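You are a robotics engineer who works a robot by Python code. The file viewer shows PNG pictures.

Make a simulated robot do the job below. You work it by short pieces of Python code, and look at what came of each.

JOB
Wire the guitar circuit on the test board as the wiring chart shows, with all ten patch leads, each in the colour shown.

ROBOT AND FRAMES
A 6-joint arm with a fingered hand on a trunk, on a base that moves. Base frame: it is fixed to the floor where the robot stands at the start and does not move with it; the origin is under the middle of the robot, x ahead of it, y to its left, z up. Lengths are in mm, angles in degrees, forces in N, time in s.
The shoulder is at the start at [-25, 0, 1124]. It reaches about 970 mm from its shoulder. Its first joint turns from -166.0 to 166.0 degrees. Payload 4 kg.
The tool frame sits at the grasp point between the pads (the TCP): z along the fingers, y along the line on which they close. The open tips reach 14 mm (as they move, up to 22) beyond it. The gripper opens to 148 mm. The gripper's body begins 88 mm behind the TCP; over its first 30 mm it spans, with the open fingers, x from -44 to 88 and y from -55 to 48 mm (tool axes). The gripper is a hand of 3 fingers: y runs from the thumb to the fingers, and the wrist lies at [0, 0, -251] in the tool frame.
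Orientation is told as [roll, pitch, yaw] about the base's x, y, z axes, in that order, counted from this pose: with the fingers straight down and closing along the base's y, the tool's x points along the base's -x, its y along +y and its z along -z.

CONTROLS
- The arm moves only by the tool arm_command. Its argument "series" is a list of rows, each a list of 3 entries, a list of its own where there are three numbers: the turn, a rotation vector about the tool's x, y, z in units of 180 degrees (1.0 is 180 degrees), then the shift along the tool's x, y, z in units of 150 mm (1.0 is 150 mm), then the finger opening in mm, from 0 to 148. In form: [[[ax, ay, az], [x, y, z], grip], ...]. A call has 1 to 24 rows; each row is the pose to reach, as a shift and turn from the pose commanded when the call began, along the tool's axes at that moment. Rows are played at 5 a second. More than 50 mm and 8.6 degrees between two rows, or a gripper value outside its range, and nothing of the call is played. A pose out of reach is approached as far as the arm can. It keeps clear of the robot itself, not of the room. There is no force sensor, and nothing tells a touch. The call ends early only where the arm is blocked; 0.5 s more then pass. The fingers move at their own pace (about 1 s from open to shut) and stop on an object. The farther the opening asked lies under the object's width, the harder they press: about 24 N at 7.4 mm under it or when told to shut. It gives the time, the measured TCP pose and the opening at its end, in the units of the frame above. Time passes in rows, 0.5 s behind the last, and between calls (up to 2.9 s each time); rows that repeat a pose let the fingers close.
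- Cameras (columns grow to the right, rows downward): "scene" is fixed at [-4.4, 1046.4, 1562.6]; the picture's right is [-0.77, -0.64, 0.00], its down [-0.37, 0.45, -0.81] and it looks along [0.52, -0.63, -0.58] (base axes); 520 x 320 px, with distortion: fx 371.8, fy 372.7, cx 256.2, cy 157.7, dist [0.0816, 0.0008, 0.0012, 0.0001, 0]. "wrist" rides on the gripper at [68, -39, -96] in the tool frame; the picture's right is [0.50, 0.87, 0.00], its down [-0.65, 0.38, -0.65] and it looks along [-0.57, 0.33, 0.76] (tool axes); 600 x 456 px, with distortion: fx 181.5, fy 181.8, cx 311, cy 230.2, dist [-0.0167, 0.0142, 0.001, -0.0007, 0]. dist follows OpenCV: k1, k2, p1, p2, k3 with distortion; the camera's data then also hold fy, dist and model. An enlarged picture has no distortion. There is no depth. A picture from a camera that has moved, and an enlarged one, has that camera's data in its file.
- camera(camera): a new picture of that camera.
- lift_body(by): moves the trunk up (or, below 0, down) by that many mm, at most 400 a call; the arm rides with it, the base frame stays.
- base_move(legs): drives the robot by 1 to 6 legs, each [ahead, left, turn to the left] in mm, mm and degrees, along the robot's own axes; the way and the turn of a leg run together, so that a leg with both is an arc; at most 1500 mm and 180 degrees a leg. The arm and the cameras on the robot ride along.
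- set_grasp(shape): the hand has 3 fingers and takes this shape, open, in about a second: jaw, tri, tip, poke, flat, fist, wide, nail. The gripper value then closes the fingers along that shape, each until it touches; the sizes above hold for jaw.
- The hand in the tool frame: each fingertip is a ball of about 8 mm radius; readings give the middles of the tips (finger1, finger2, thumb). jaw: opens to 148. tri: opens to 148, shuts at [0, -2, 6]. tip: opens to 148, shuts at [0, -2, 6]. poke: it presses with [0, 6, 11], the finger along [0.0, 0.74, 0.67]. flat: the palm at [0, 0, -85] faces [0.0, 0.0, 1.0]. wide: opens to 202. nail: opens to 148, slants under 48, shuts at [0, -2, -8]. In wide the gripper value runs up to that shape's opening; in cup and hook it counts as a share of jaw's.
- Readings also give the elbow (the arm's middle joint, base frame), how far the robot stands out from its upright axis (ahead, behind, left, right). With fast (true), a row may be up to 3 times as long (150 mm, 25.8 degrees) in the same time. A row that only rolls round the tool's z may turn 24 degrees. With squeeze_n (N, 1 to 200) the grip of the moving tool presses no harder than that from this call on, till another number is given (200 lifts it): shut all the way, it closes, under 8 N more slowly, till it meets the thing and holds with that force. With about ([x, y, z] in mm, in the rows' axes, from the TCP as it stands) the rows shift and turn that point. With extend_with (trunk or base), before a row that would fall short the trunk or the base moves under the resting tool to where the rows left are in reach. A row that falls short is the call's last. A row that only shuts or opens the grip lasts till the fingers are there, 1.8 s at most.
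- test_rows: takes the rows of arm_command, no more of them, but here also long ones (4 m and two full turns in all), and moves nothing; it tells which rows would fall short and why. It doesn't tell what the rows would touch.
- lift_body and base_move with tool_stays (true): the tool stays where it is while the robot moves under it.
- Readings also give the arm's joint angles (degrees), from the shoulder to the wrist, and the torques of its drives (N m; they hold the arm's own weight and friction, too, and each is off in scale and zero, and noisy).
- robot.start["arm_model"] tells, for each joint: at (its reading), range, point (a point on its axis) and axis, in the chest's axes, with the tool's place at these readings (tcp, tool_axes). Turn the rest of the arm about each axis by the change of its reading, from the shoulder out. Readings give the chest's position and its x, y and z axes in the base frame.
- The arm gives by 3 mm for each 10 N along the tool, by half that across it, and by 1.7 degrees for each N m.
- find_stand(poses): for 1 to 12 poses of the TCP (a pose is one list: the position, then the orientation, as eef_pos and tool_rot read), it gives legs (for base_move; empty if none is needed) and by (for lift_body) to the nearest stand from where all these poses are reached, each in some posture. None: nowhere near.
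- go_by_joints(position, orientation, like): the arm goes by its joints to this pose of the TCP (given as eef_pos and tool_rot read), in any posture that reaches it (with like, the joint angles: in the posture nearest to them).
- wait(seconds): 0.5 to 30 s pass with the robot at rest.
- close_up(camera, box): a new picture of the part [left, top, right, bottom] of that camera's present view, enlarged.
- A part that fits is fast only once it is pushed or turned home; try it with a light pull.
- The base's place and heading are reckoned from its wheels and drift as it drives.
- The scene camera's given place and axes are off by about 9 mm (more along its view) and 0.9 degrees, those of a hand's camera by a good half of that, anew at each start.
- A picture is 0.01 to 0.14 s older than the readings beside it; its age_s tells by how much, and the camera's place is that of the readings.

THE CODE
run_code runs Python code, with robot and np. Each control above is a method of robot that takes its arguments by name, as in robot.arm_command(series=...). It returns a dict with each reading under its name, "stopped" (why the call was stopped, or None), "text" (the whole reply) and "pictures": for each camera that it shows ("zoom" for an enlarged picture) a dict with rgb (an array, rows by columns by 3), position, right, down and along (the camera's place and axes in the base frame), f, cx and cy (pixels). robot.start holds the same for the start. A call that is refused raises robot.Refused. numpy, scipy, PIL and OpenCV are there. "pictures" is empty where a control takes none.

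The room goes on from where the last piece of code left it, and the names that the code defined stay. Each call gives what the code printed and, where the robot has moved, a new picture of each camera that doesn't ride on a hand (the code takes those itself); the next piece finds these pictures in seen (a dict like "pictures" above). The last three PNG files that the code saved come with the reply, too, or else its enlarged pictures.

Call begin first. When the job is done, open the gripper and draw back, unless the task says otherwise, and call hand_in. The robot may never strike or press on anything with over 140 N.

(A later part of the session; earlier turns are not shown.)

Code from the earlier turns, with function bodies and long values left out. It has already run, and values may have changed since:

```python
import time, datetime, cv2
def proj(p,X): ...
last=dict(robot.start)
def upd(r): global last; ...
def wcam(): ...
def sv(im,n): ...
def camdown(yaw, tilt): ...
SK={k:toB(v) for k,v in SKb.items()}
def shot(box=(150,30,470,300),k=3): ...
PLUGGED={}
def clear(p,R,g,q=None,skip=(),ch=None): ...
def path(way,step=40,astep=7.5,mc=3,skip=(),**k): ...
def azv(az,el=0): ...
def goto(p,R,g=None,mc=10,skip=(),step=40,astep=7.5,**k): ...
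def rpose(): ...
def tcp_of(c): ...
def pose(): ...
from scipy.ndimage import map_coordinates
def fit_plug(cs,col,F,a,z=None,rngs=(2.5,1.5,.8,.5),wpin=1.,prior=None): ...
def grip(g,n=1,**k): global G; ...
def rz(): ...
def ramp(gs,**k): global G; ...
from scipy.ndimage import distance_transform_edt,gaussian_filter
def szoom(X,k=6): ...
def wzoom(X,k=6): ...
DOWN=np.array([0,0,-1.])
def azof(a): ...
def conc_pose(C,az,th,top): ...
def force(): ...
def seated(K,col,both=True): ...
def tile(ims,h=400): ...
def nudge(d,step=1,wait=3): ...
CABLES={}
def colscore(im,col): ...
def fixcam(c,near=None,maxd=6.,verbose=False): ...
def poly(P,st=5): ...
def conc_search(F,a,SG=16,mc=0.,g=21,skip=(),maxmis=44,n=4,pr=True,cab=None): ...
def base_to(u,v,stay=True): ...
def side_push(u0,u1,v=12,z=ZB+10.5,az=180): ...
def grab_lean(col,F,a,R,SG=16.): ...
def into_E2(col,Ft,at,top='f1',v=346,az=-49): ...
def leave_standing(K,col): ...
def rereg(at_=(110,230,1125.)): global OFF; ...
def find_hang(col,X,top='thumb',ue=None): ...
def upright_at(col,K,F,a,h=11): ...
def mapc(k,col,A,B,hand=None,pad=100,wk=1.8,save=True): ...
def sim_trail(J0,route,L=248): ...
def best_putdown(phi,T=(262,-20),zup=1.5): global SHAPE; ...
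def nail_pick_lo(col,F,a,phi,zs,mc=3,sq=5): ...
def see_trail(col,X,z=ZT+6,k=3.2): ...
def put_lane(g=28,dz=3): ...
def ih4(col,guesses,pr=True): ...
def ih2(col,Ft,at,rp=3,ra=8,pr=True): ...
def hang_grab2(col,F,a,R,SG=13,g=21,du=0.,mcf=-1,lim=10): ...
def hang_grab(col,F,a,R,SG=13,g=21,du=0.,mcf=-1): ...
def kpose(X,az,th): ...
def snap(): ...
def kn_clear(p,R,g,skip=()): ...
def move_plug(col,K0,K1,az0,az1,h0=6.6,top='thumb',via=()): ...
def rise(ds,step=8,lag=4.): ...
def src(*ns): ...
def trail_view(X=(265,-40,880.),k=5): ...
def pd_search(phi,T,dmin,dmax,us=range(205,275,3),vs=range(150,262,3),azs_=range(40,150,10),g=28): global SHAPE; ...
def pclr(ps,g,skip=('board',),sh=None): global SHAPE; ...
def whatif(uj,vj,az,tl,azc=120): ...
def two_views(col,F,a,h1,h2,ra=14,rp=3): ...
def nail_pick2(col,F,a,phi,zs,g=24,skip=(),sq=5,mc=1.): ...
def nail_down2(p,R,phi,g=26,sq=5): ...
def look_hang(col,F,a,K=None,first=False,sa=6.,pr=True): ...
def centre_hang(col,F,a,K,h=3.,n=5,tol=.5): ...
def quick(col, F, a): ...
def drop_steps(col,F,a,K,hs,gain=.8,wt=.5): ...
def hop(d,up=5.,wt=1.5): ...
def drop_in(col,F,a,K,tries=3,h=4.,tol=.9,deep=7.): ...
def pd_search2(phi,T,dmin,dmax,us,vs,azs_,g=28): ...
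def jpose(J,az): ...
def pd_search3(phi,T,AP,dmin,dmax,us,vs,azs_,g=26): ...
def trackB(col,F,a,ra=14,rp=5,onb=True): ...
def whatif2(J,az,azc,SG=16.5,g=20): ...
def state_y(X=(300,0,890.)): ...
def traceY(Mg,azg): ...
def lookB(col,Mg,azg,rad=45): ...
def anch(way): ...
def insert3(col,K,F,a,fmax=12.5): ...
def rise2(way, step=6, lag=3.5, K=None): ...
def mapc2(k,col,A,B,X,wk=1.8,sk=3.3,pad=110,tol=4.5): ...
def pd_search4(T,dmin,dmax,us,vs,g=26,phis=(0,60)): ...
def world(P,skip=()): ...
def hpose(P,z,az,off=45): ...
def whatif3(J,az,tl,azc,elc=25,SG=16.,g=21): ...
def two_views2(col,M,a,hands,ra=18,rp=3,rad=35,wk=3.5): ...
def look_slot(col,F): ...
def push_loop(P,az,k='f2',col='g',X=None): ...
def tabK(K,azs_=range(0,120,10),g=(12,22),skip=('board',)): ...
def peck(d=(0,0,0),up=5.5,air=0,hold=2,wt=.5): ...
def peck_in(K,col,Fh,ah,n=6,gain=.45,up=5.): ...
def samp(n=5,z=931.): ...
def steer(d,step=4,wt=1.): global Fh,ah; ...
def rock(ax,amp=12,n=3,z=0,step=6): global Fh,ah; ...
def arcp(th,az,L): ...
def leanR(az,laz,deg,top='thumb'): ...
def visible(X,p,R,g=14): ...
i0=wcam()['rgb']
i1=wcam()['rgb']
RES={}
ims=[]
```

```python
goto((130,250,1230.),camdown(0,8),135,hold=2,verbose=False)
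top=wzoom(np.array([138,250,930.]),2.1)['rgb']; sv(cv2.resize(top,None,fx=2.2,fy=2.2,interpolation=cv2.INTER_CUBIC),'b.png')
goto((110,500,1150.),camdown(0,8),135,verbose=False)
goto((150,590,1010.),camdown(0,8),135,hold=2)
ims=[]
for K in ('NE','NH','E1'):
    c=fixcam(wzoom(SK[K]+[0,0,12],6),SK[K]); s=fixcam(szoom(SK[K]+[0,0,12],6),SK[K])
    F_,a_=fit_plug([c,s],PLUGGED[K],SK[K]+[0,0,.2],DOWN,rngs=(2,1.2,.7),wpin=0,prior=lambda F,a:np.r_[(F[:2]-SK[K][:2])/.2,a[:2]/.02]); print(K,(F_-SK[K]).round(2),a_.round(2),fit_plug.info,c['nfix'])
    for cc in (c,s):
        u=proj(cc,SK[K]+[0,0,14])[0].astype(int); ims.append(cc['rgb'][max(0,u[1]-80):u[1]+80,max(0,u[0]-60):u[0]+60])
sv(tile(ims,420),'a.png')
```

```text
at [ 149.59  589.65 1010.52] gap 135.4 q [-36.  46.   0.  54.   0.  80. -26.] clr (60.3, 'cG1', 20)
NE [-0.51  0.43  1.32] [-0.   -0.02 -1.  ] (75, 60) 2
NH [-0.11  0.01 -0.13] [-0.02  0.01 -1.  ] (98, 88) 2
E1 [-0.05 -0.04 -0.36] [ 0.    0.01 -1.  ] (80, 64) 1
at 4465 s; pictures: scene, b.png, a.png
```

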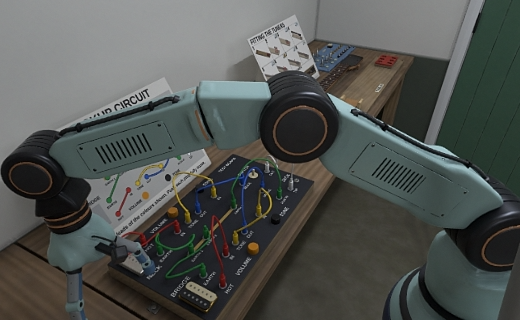

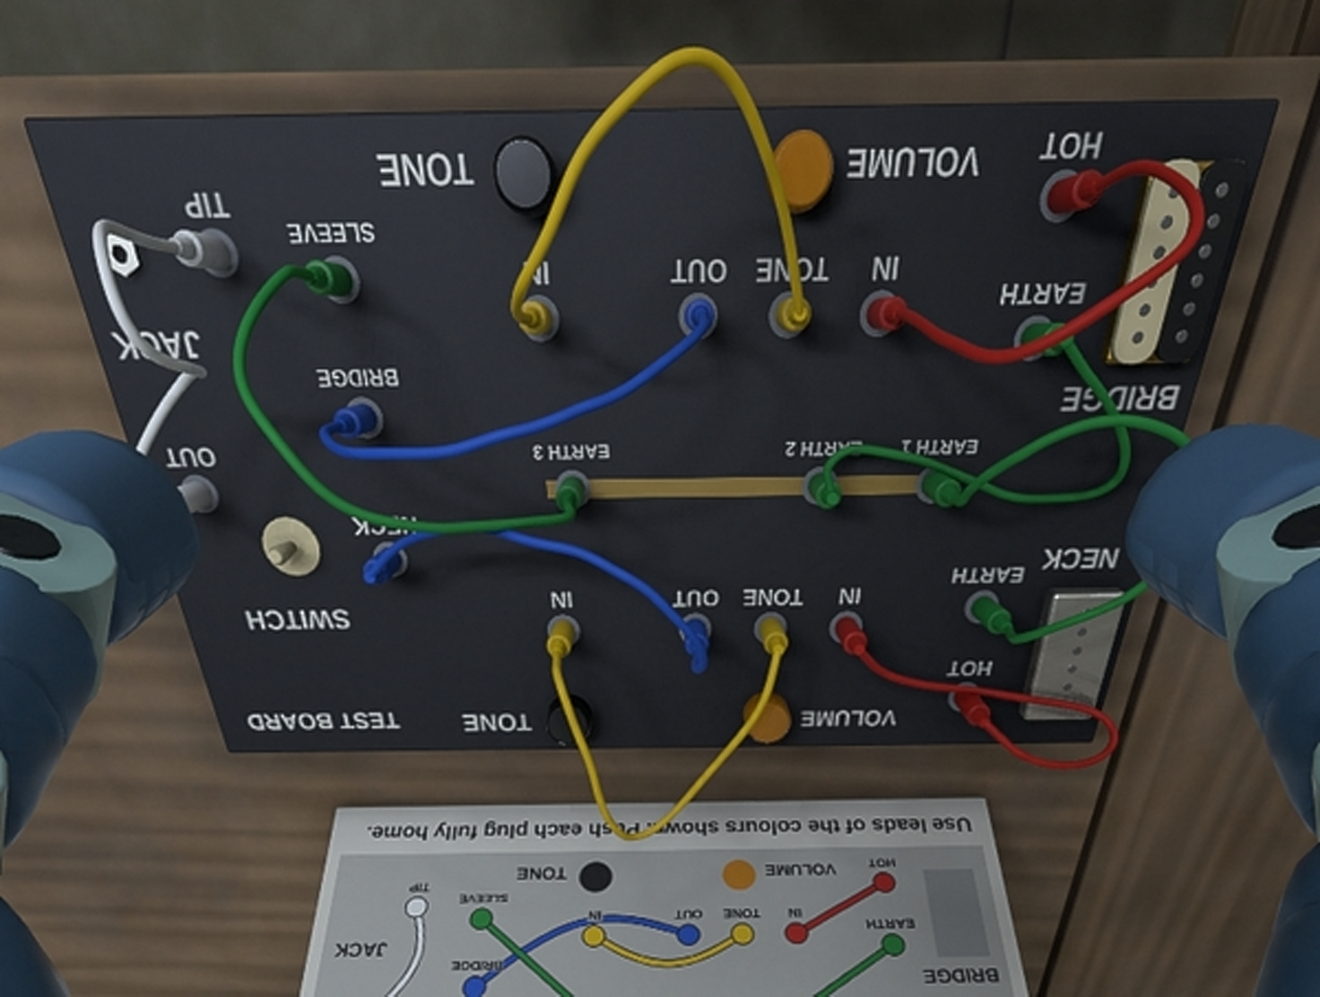

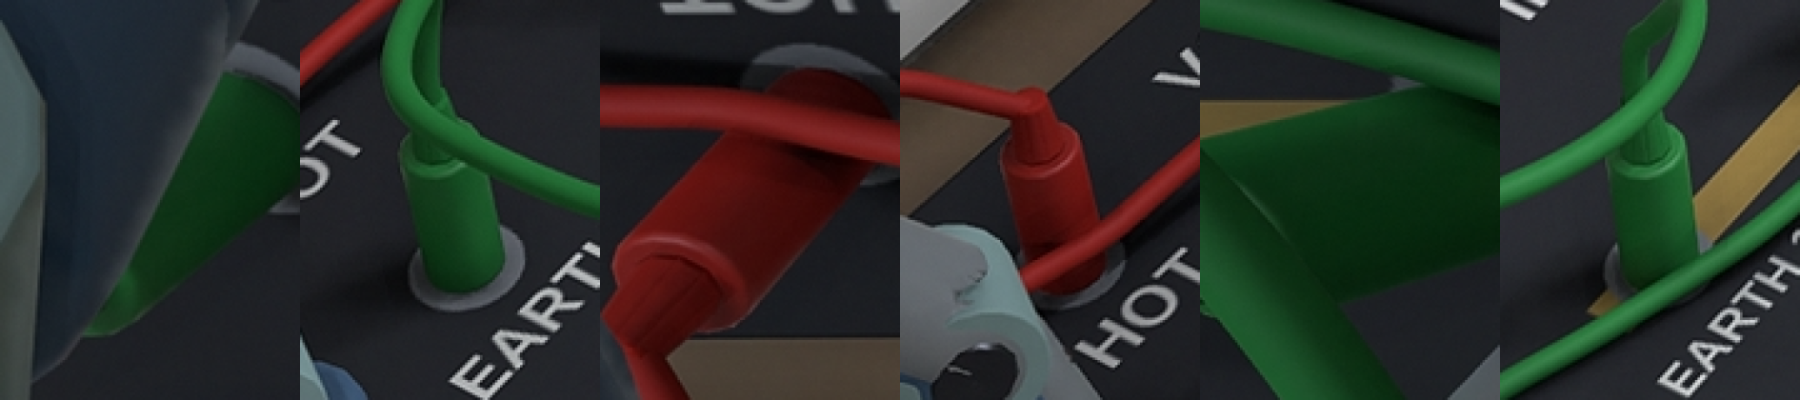

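```python
goto((120,520,1130.),camdown(0,8),135,verbose=False)
goto((70,420,1140.),camdown(0,8),135,hold=2,verbose=False)
def foot(cams,K,col,pr=True):
    # height of the plug's lower rim, from the margin between it and the ring's outer edge on the camera's side
    out=[]
    for c in cams:
        X=SK[K]; v=c['position']-X; azc=azof(v); im=c['rgb'].astype(float); sc=colscore(c['rgb'],col).astype(float); gray=im.mean(2); hs=[]
        for da in (-24,-12,0,12,24):
            e=azv(azc+da); r=np.arange(3.5,12,.05); U=proj(c,X+r[:,None]*e)
            s_=map_coordinates(gaussian_filter(im[...,'rgb'.index(col) if col in 'rgb' else 0]-im[...,2 if col!='b' else 0],.7),[U[:,1],U[:,0]],order=1); g_=map_coordinates(gaussian_filter(gray,.7),[U[:,1],U[:,0]],order=1)
            d1=-np.gradient(s_)*(r<7.6); d2=-np.gradient(g_)*(r>7.6)
            cen=lambda d:(r*(d>.5*d.max())*d).sum()/((d>.5*d.max())*d).sum()
            hs.append((cen(d1),cen(d2)))
        hs=np.array(hs); m=np.median(hs[:,1]-hs[:,0]); el=np.arctan2(v[2],np.hypot(*v[:2])); out.append((round(m,2),round(np.degrees(el))))
    return out
ims=[]
for K in ('NE','NVI','NVT','BE','BH','BVI','E3','NTI'):
    s=[fixcam(szoom(SK[K]+[0,0,10],6),SK[K]) for i in range(1)]; c=fixcam(wzoom(SK[K]+[0,0,8],6),SK[K])
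    print(K,foot(s+[c],K,PLUGGED[K]))
    if K in('NE','NVI','BE'):
        for cc in (s[0],c):
            u=proj(cc,SK[K]+[0,0,10])[0].astype(int); ims.append(cc['rgb'][max(0,u[1]-70):u[1]+70,max(0,u[0]-50):u[0]+50])
sv(tile(ims,420),'a.png')
```

```text
NE [(np.float64(3.57), 47), (np.float64(3.33), 61)]
NVI [(np.float64(2.99), 45), (np.float64(2.96), 59)]
NVT [(np.float64(3.9), 43), (np.float64(2.98), 57)]
BE [(np.float64(2.98), 51), (np.float64(2.81), 79)]
BH [(np.float64(3.15), 53), (np.float64(3.21), 87)]
BVI [(np.float64(2.92), 49), (np.float64(2.85), 75)]
E3 [(np.float64(nan), 42), (np.float64(nan), 54)]
NTI [(np.float64(3.1), 40), (np.float64(3.11), 49)]
at 4467 s; pictures: scene, a.png
```

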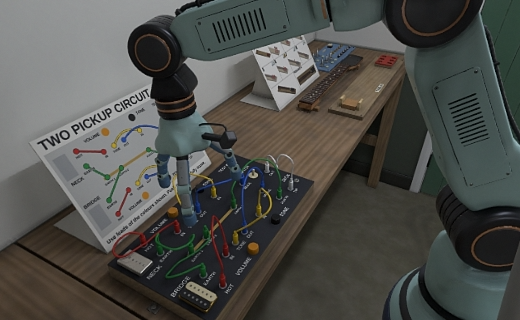

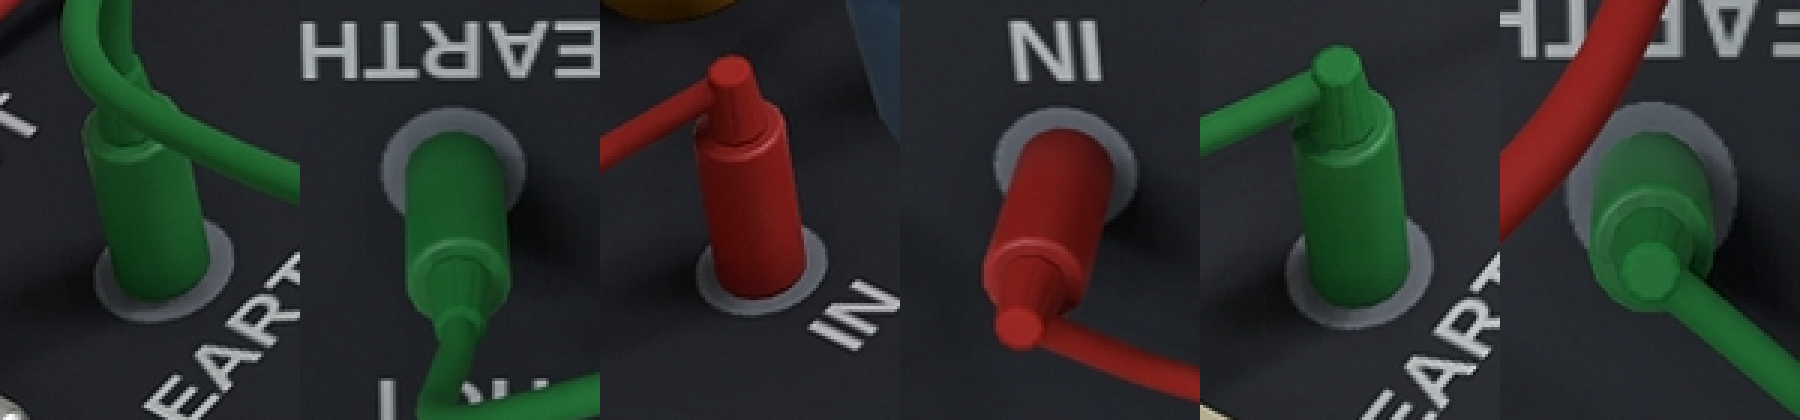

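```python
goto((170,400,1140.),camdown(0,8),135,hold=2,verbose=False)
cs=mapc2('G1','g','NE','E1',(170,420,960)); cs2=mapc2('R1','r','NH','NVI',(230,420,940))
print(CABLES['R1'][::3].round().astype(int).tolist())
ims=[]
for c in cs2:
    im=c['rgb'].copy()
    for k in ('G1','R1','G2'):
        for q in proj(c,CABLES[k]): cv2.circle(im,(int(q[0]),int(q[1])),1,(255,255,0) if k=='R1' else (255,0,255),-1)
    ims.append(im)
sv(tile(ims,650),'a.png')
Rs=conc_search(SK['NE']+[0,0,.6],DOWN,SG=18,mc=1,g=20,skip=('pNE',),n=8)
```

```text
G1 210 [[199, 419, 939], [189, 431, 959], [177, 441, 977], [159, 453, 988], [135, 456, 992], [136, 445, 977], [140, 430, 958], [138, 409, 946], [133, 387, 941]]
R1 110 [[249, 418, 937], [241, 416, 915], [236, 392, 916], [229, 369, 920], [214, 352, 931]]
[[249, 418, 937], [257, 430, 941], [266, 441, 945], [274, 454, 945], [280, 467, 944], [277, 481, 940], [275, 495, 935], [261, 498, 928], [253, 493, 923], [248, 479, 920], [244, 465, 917], [243, 450, 916], [241, 435, 915], [239, 420, 914], [238, 405, 913], [235, 391, 916], [230, 378, 920], [225, 364, 924], [216, 355, 931]]
   0 mis 0 clr 3.5 z [ 0.  0. -1.] thumb az -60 [ -20.   40.    0.   79.   -3.   54. -100.] [[181, 418, 919], [208, 434, 919], [208, 402, 919]]
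   1 mis 0 clr 3.5 z [ 0.  0. -1.] thumb az -180 [-20.  40.   0.  79.  -3.  54.  20.] [[208, 434, 919], [208, 402, 919], [181, 418, 919]]
   2 mis 0 clr 3.5 z [ 0.  0. -1.] thumb az 60 [-20.  40.   0.  79.  -3.  54. 140.] [[208, 402, 919], [181, 418, 919], [208, 434, 919]]
   3 mis 0 clr 5.2 z [ 0.  0. -1.] thumb az -70 [-20.  40.   0.  79.  -3.  54. -90.] [[181, 421, 919], [211, 432, 919], [205, 400, 919]]
   4 mis 0 clr 5.2 z [ 0.  0. -1.] thumb az 170 [-20.  40.   0.  79.  -3.  54.  30.] [[211, 432, 919], [205, 400, 919], [181, 421, 919]]
   5 mis 0 clr 5.2 z [ 0.  0. -1.] thumb az 50 [-20.  40.   0.  79.  -3.  54. 150.] [[205, 400, 919], [181, 421, 919], [211, 432, 919]]
   6 mis 0 clr 6.0 z [ 0.  0. -1.] thumb az -80 [-20.  40.   0.  79.  -3.  54. -80.] [[182, 424, 919], [213, 429, 919], [202, 399, 919]]
   7 mis 0 clr 6.0 z [ 0.  0. -1.] thumb az 160 [-20.  40.   0.  79.  -3.  54.  40.] [[213, 429, 919], [202, 399, 919], [182, 424, 919]]
at 4468 s; pictures: scene, a.png
```

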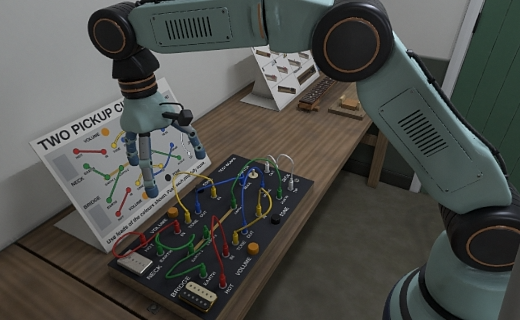

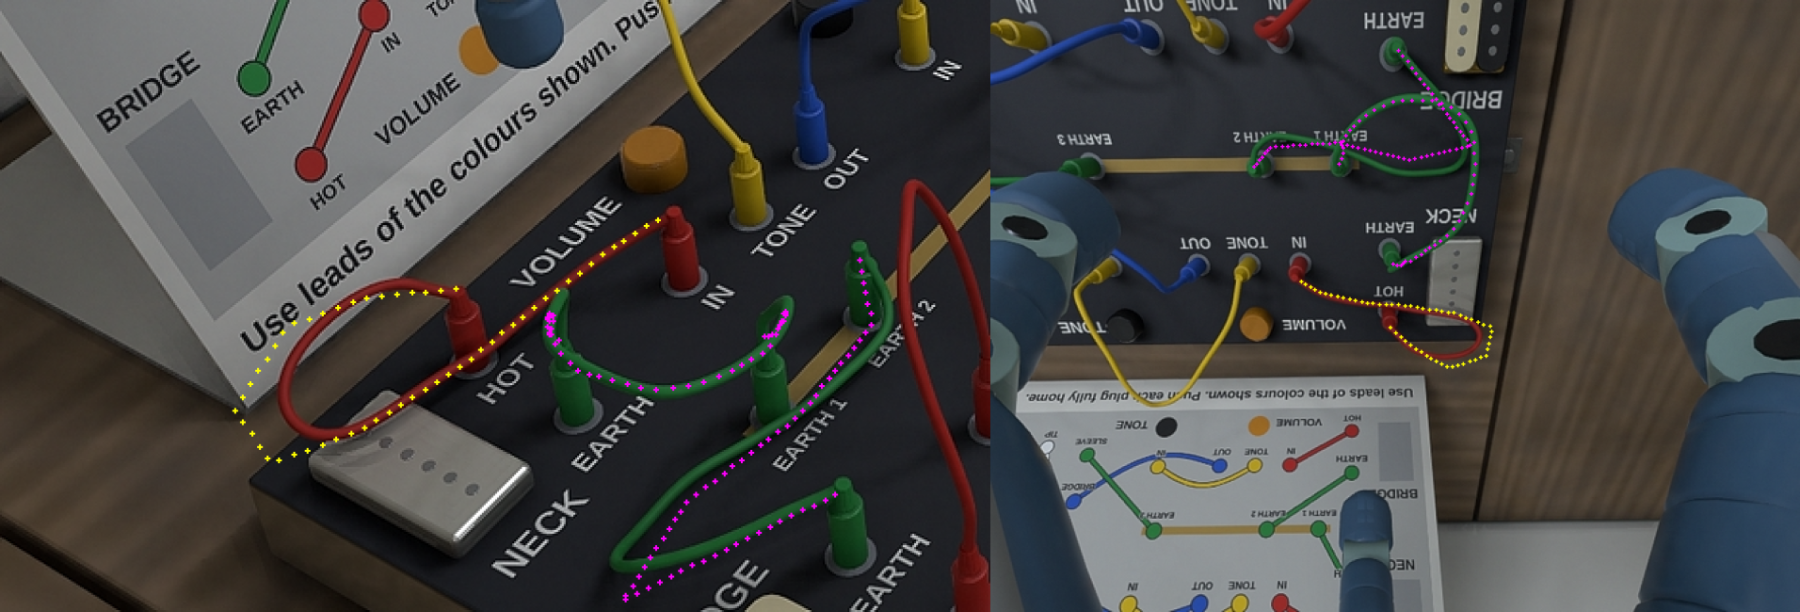

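```python
for az in (292,296,300,305):
    p,R=conc_pose(SK['NE']+[0,0,19.6],az,0,'thumb')
    print(az,round(azof(-R[:,1])),p.round(),[clear(p+[0,0,h],R,22,None,('pNE','board'))[0] for h in (0,15,30,45,60,80)],min(kn_clear(p+[0,0,h],R,22) for h in range(0,80,8)))
p,R=conc_pose(SK['NE']+[0,0,19.6],296,0,'thumb')
goto(p+[0,0,170],R,22,hold=1); grip(22,4)
path([(p+[0,0,60],R)],step=12,mc=2,skip=('pNE',))
sv(tile([wcam()['rgb'],szoom(SK['NE']+[0,0,50],4)['rgb']],500),'a.png')
```

```text
292 -68 [199. 418. 926.] [(4.9, 'puN', 11), (7.9, 'cG1', 10), (4.6, 'cG1', 0), (1.6, 'cG1', 0), (5.7, 'cG1', 0), (16.7, 'cG1', 0)] (13.4, 'cG1')
296 -64 [199. 418. 926.] [(4.2, 'puN', 11), (7.8, 'cG1', 10), (5.2, 'cG1', 0), (2.6, 'cG1', 0), (6.8, 'cG1', 0), (17.6, 'cG1', 0)] (15.7, 'cG1')
300 -60 [199. 418. 926.] [(3.6, 'puN', 11), (7.8, 'cG1', 10), (4.8, 'cG1', 10), (3.5, 'cG1', 0), (8.0, 'cG1', 0), (18.6, 'cG1', 0)] (17.9, 'cG1')
305 -55 [199. 418. 926.] [(3.0, 'puN', 11), (7.6, 'cG1', 10), (4.4, 'cG1', 10), (4.6, 'cG1', 0), (9.3, 'cG1', 0), (19.8, 'cG1', 0)] (20.7, 'cG1')
at [ 199.66  417.27 1095.77] gap 22.4 q [-21.  30.   0.  67.  -3.  75. -96.] clr (96.7, 'cG1', 0)
at [199.12 418.28 985.55] gap 22.1 q [-21.  35.   0.  77.  -3.  60. -95.] clr (6.8, 'cG1', 0)
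at 4474 s; pictures: scene, a.png
```

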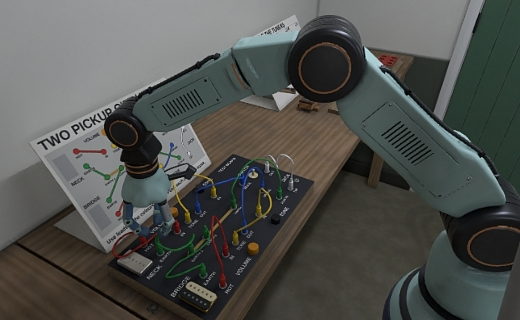

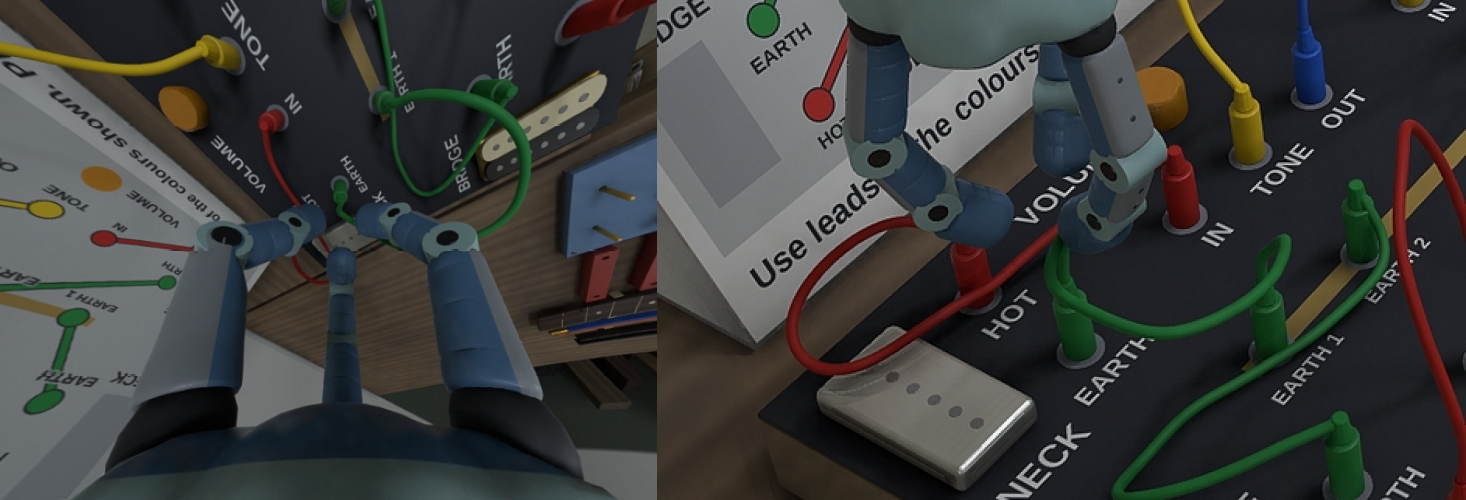

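```python
sk=('pNE','cables')
path([(p+[0,0,25],R)],step=7,hold=2,w=.6,verbose=False,skip=sk,mc=0)
c=fixcam(wzoom(SK['NE'],3),SK['NE']); e=p+[0,0,25]-tcp_of(c)[0]; print('hand off',e.round(1),c['nfix']); p=p+e*[1,1,0]*(np.abs(e[:2]).max()<4)
i0=szoom(SK['NE']+[0,0,30],6)['rgb']
path([(p+[0,0,15],R),(p,R)],step=5,hold=1,w=0,verbose=False,skip=sk,mc=-1); i1=shot((260,162,360,238),4)['rgb']
ramp(list(np.linspace(21,8,10))+[8]*2,squeeze_n=5); grip(4,3,squeeze_n=15); print(*rz())
p1,R1_=rpose(); print('tips',(p1+np.array(last['fingertips'])@R1_.T-SK['NE']).round(1))
sv(tile([i0,i1,szoom(SK['NE']+[0,0,30],6)['rgb']],380),'a.png')
```

```text
hand off [ 0.1  0.1 -0.5] 2
r [12.4 11.4 12.3] z [4.6 4.4 3.8] 13.6 4480.7
tips [[-12.3   2.   21.1]
 [  7.2   9.9  21.3]
 [  5.  -10.2  21.9]]
at 4481 s; pictures: scene, a.png
```

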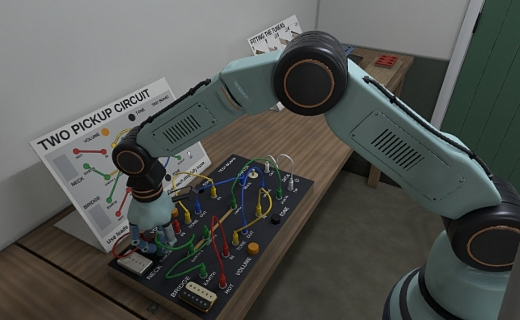

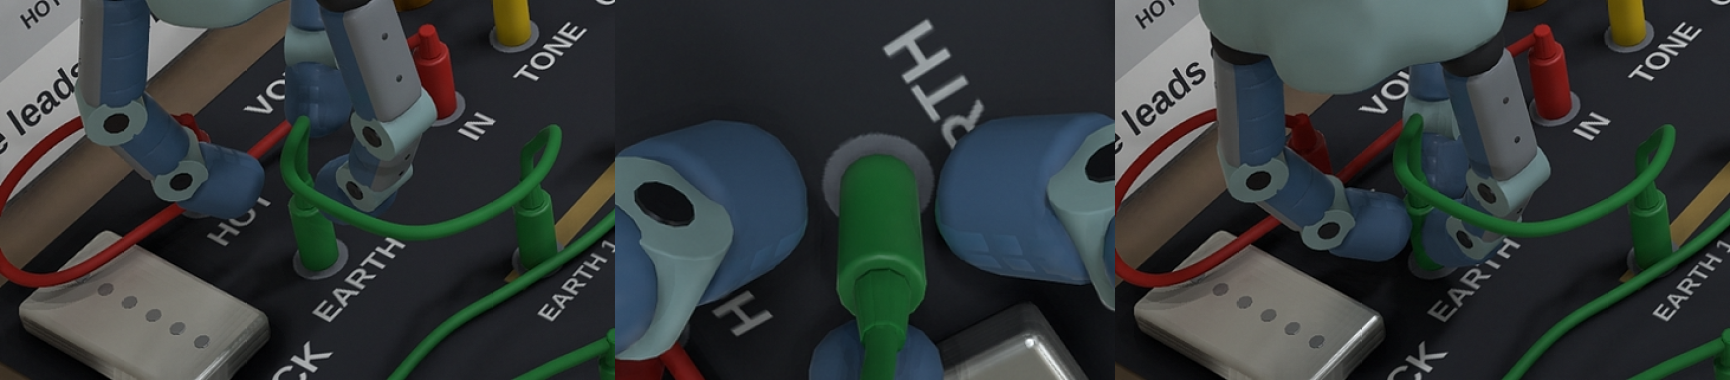

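```python
f0=force(); log=[]; z0=rpose()[0][2]; n=0
for i in range(8):
    nudge([0,0,-1.2],step=1.3,wait=0); n+=1; f=force()-f0; log.append((round(f,1),round(float(rpose()[0][2]-z0),1)))
    if f>12.5: break
print(log)
nudge([0,0,min(4.5,1.2*n-1.5)],step=1.5,wait=0)
ramp(list(np.linspace(12,22,8)),squeeze_n=5)
rise2([([0,0,10],0),([0,0,24],0),([0,0,40],2),([0,0,60],4),([0,0,90],4),([0,0,150],4)],K='NE')
goto((70,420,1140.),camdown(0,8),135,hold=2,verbose=False)
for K in ('NE','E1','NH','NVI'):
    seated(K,PLUGGED[K])
    if K in('NE','NVI'): print(K,foot([fixcam(szoom(SK[K]+[0,0,10],6),SK[K]),fixcam(wzoom(SK[K]+[0,0,8],6),SK[K])],K,PLUGGED[K]))
sv(szoom(np.array([170,410,930.]),3.5)['rgb'],'a.png')
```

```text
[(2.5, -0.2), (4.2, -0.5), (7.2, -1.0), (9.7, -1.4), (8.9, -2.8), (10.7, -2.9), (13.1, -3.2)]
  seated NE [ 0.04  0.04 -0.09] [-0.01 -0.01 -1.  ] (102, 91)
NE [(np.float64(3.17), 47), (np.float64(3.09), 61)]
  seated E1 [-0.03 -0.    0.1 ] [ 0.01  0.   -1.  ] (79, 55)
  seated NH [-0.12 -0.01 -0.03] [ 0. -0. -1.] (100, 90)
  seated NVI [ 0.07  0.03 -0.14] [ 0.01 -0.01 -1.  ] (99, 91)
NVI [(np.float64(2.99), 45), (np.float64(2.96), 59)]
at 4496 s; pictures: scene, a.png
```

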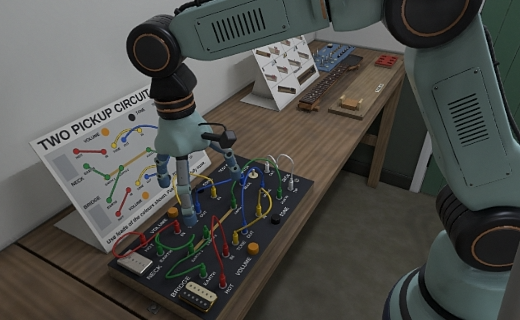

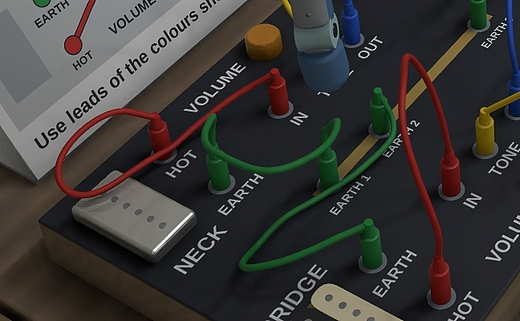

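```python
goto((-20,130,1160.),camdown(0,8),135,hold=2,verbose=False)
ims=[]
for K in ('BTI','SWO','TIP','SLEEVE'):
    s=fixcam(szoom(SK[K]+[0,0,10],6),SK[K]); c=fixcam(wzoom(SK[K]+[0,0,8],6),SK[K]); seated(K,PLUGGED[K])
    if PLUGGED[K]!='w': print(K,foot([s,c],K,PLUGGED[K]))
    for cc in (s,c):
        u=proj(cc,SK[K]+[0,0,10])[0].astype(int); ims.append(cc['rgb'][max(0,u[1]-55):u[1]+55,max(0,u[0]-35):u[0]+35])
sv(tile(ims,360),'a.png')
goto((-60,130,1200.),camdown(0,8),148,verbose=False)
base_to(-560,150,stay=False)
p,R=pose(); print(p)
grip(148,4); upd(robot.wait(seconds=5))
now=robot.camera(camera='scene')['pictures']['scene']['rgb']; st=robot.start['pictures']['scene']['rgb']
sv(tile([st,now],590),'b.png'); print(last['finger_gap'],pose()[0])
```

```text
seated BTI [-0.09  0.06 -0.2 ] [ 0.01 -0.01 -1.  ] (110, 97)
BTI [(np.float64(2.92), 43), (np.float64(2.91), 66)]
  seated SWO [0.05 0.15 0.2 ] [ 0.  0. -1.] (80, 62)
  seated TIP [ 0.04  0.08 -0.11] [ 0.01  0.02 -1.  ] (75, 59)
  seated SLEEVE [-0.02  0.02 -0.21] [ 0. -0. -1.] (107, 89)
SLEEVE [(np.float64(2.92), 41), (np.float64(2.83), 70)]
  base None [-114.3, 356.8, 8.2] chest [-561.  151. 1128.] tcp [-219.   54. 1201.]
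[-218.78   53.69 1200.99]
147.5 [-218.78   53.69 1200.99]
at 4507 s; pictures: scene, a.png, b.png
```

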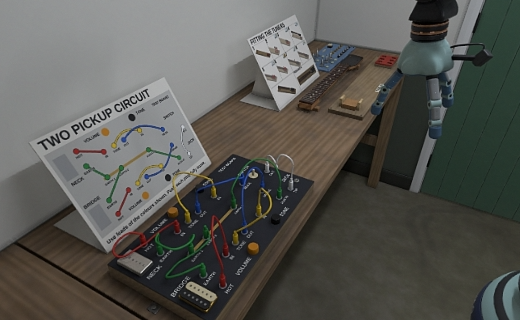

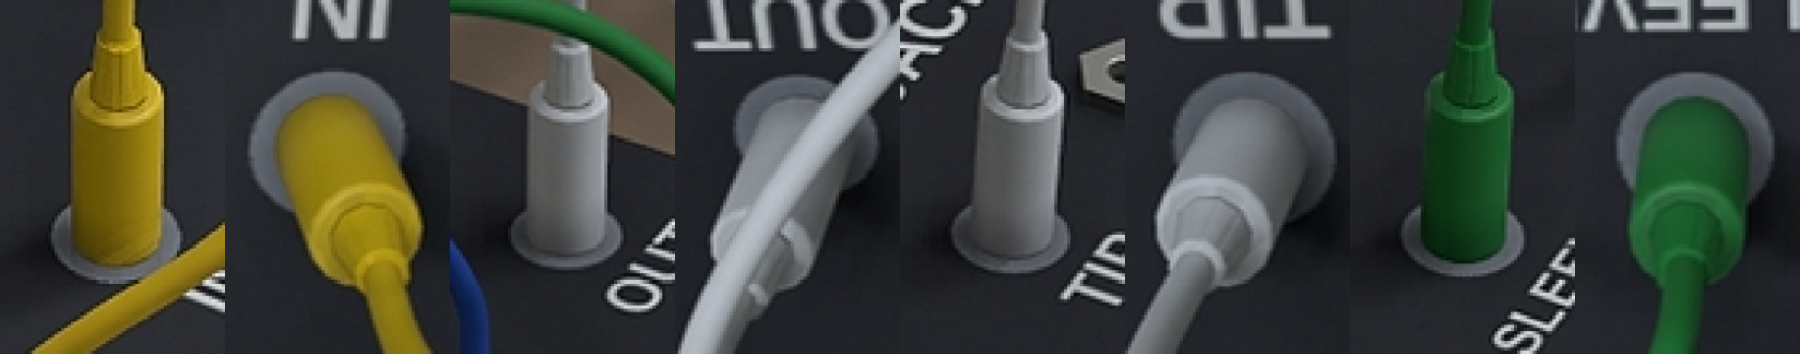

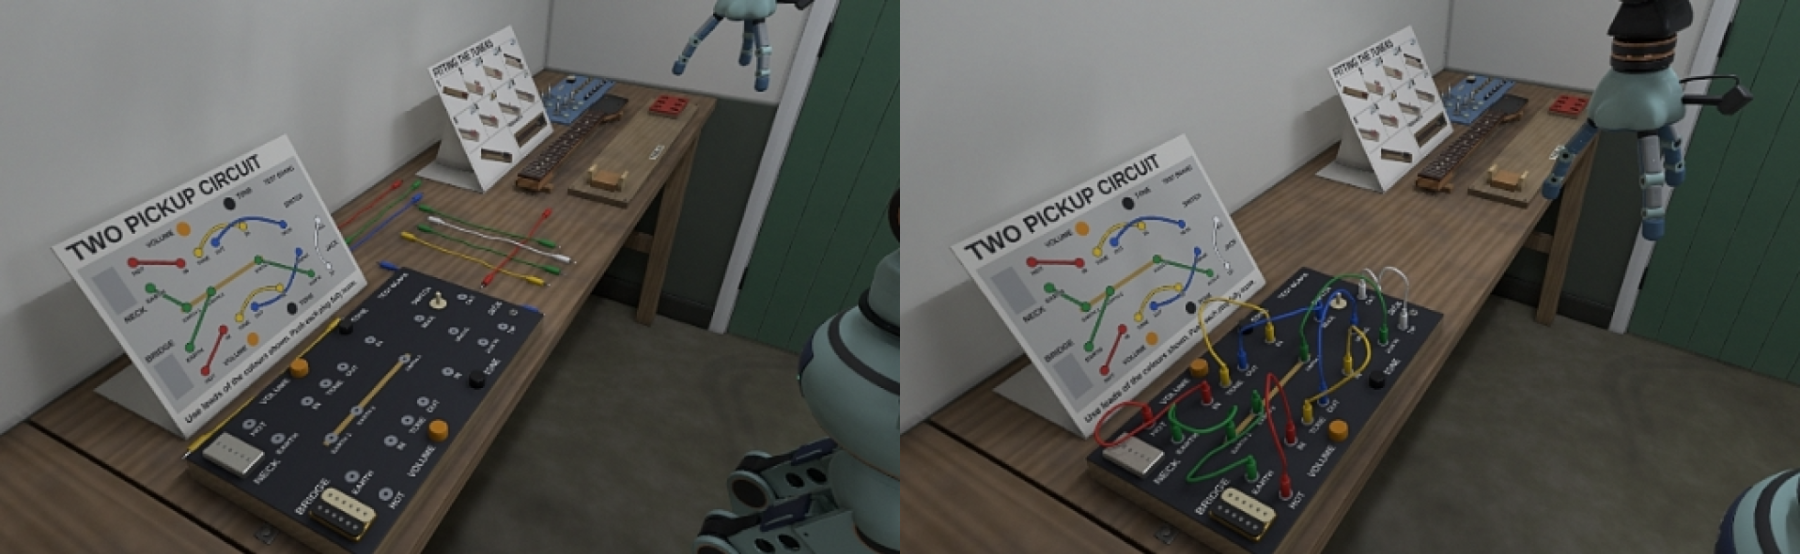

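Request:
hand_in()

```text
Handed in.
```

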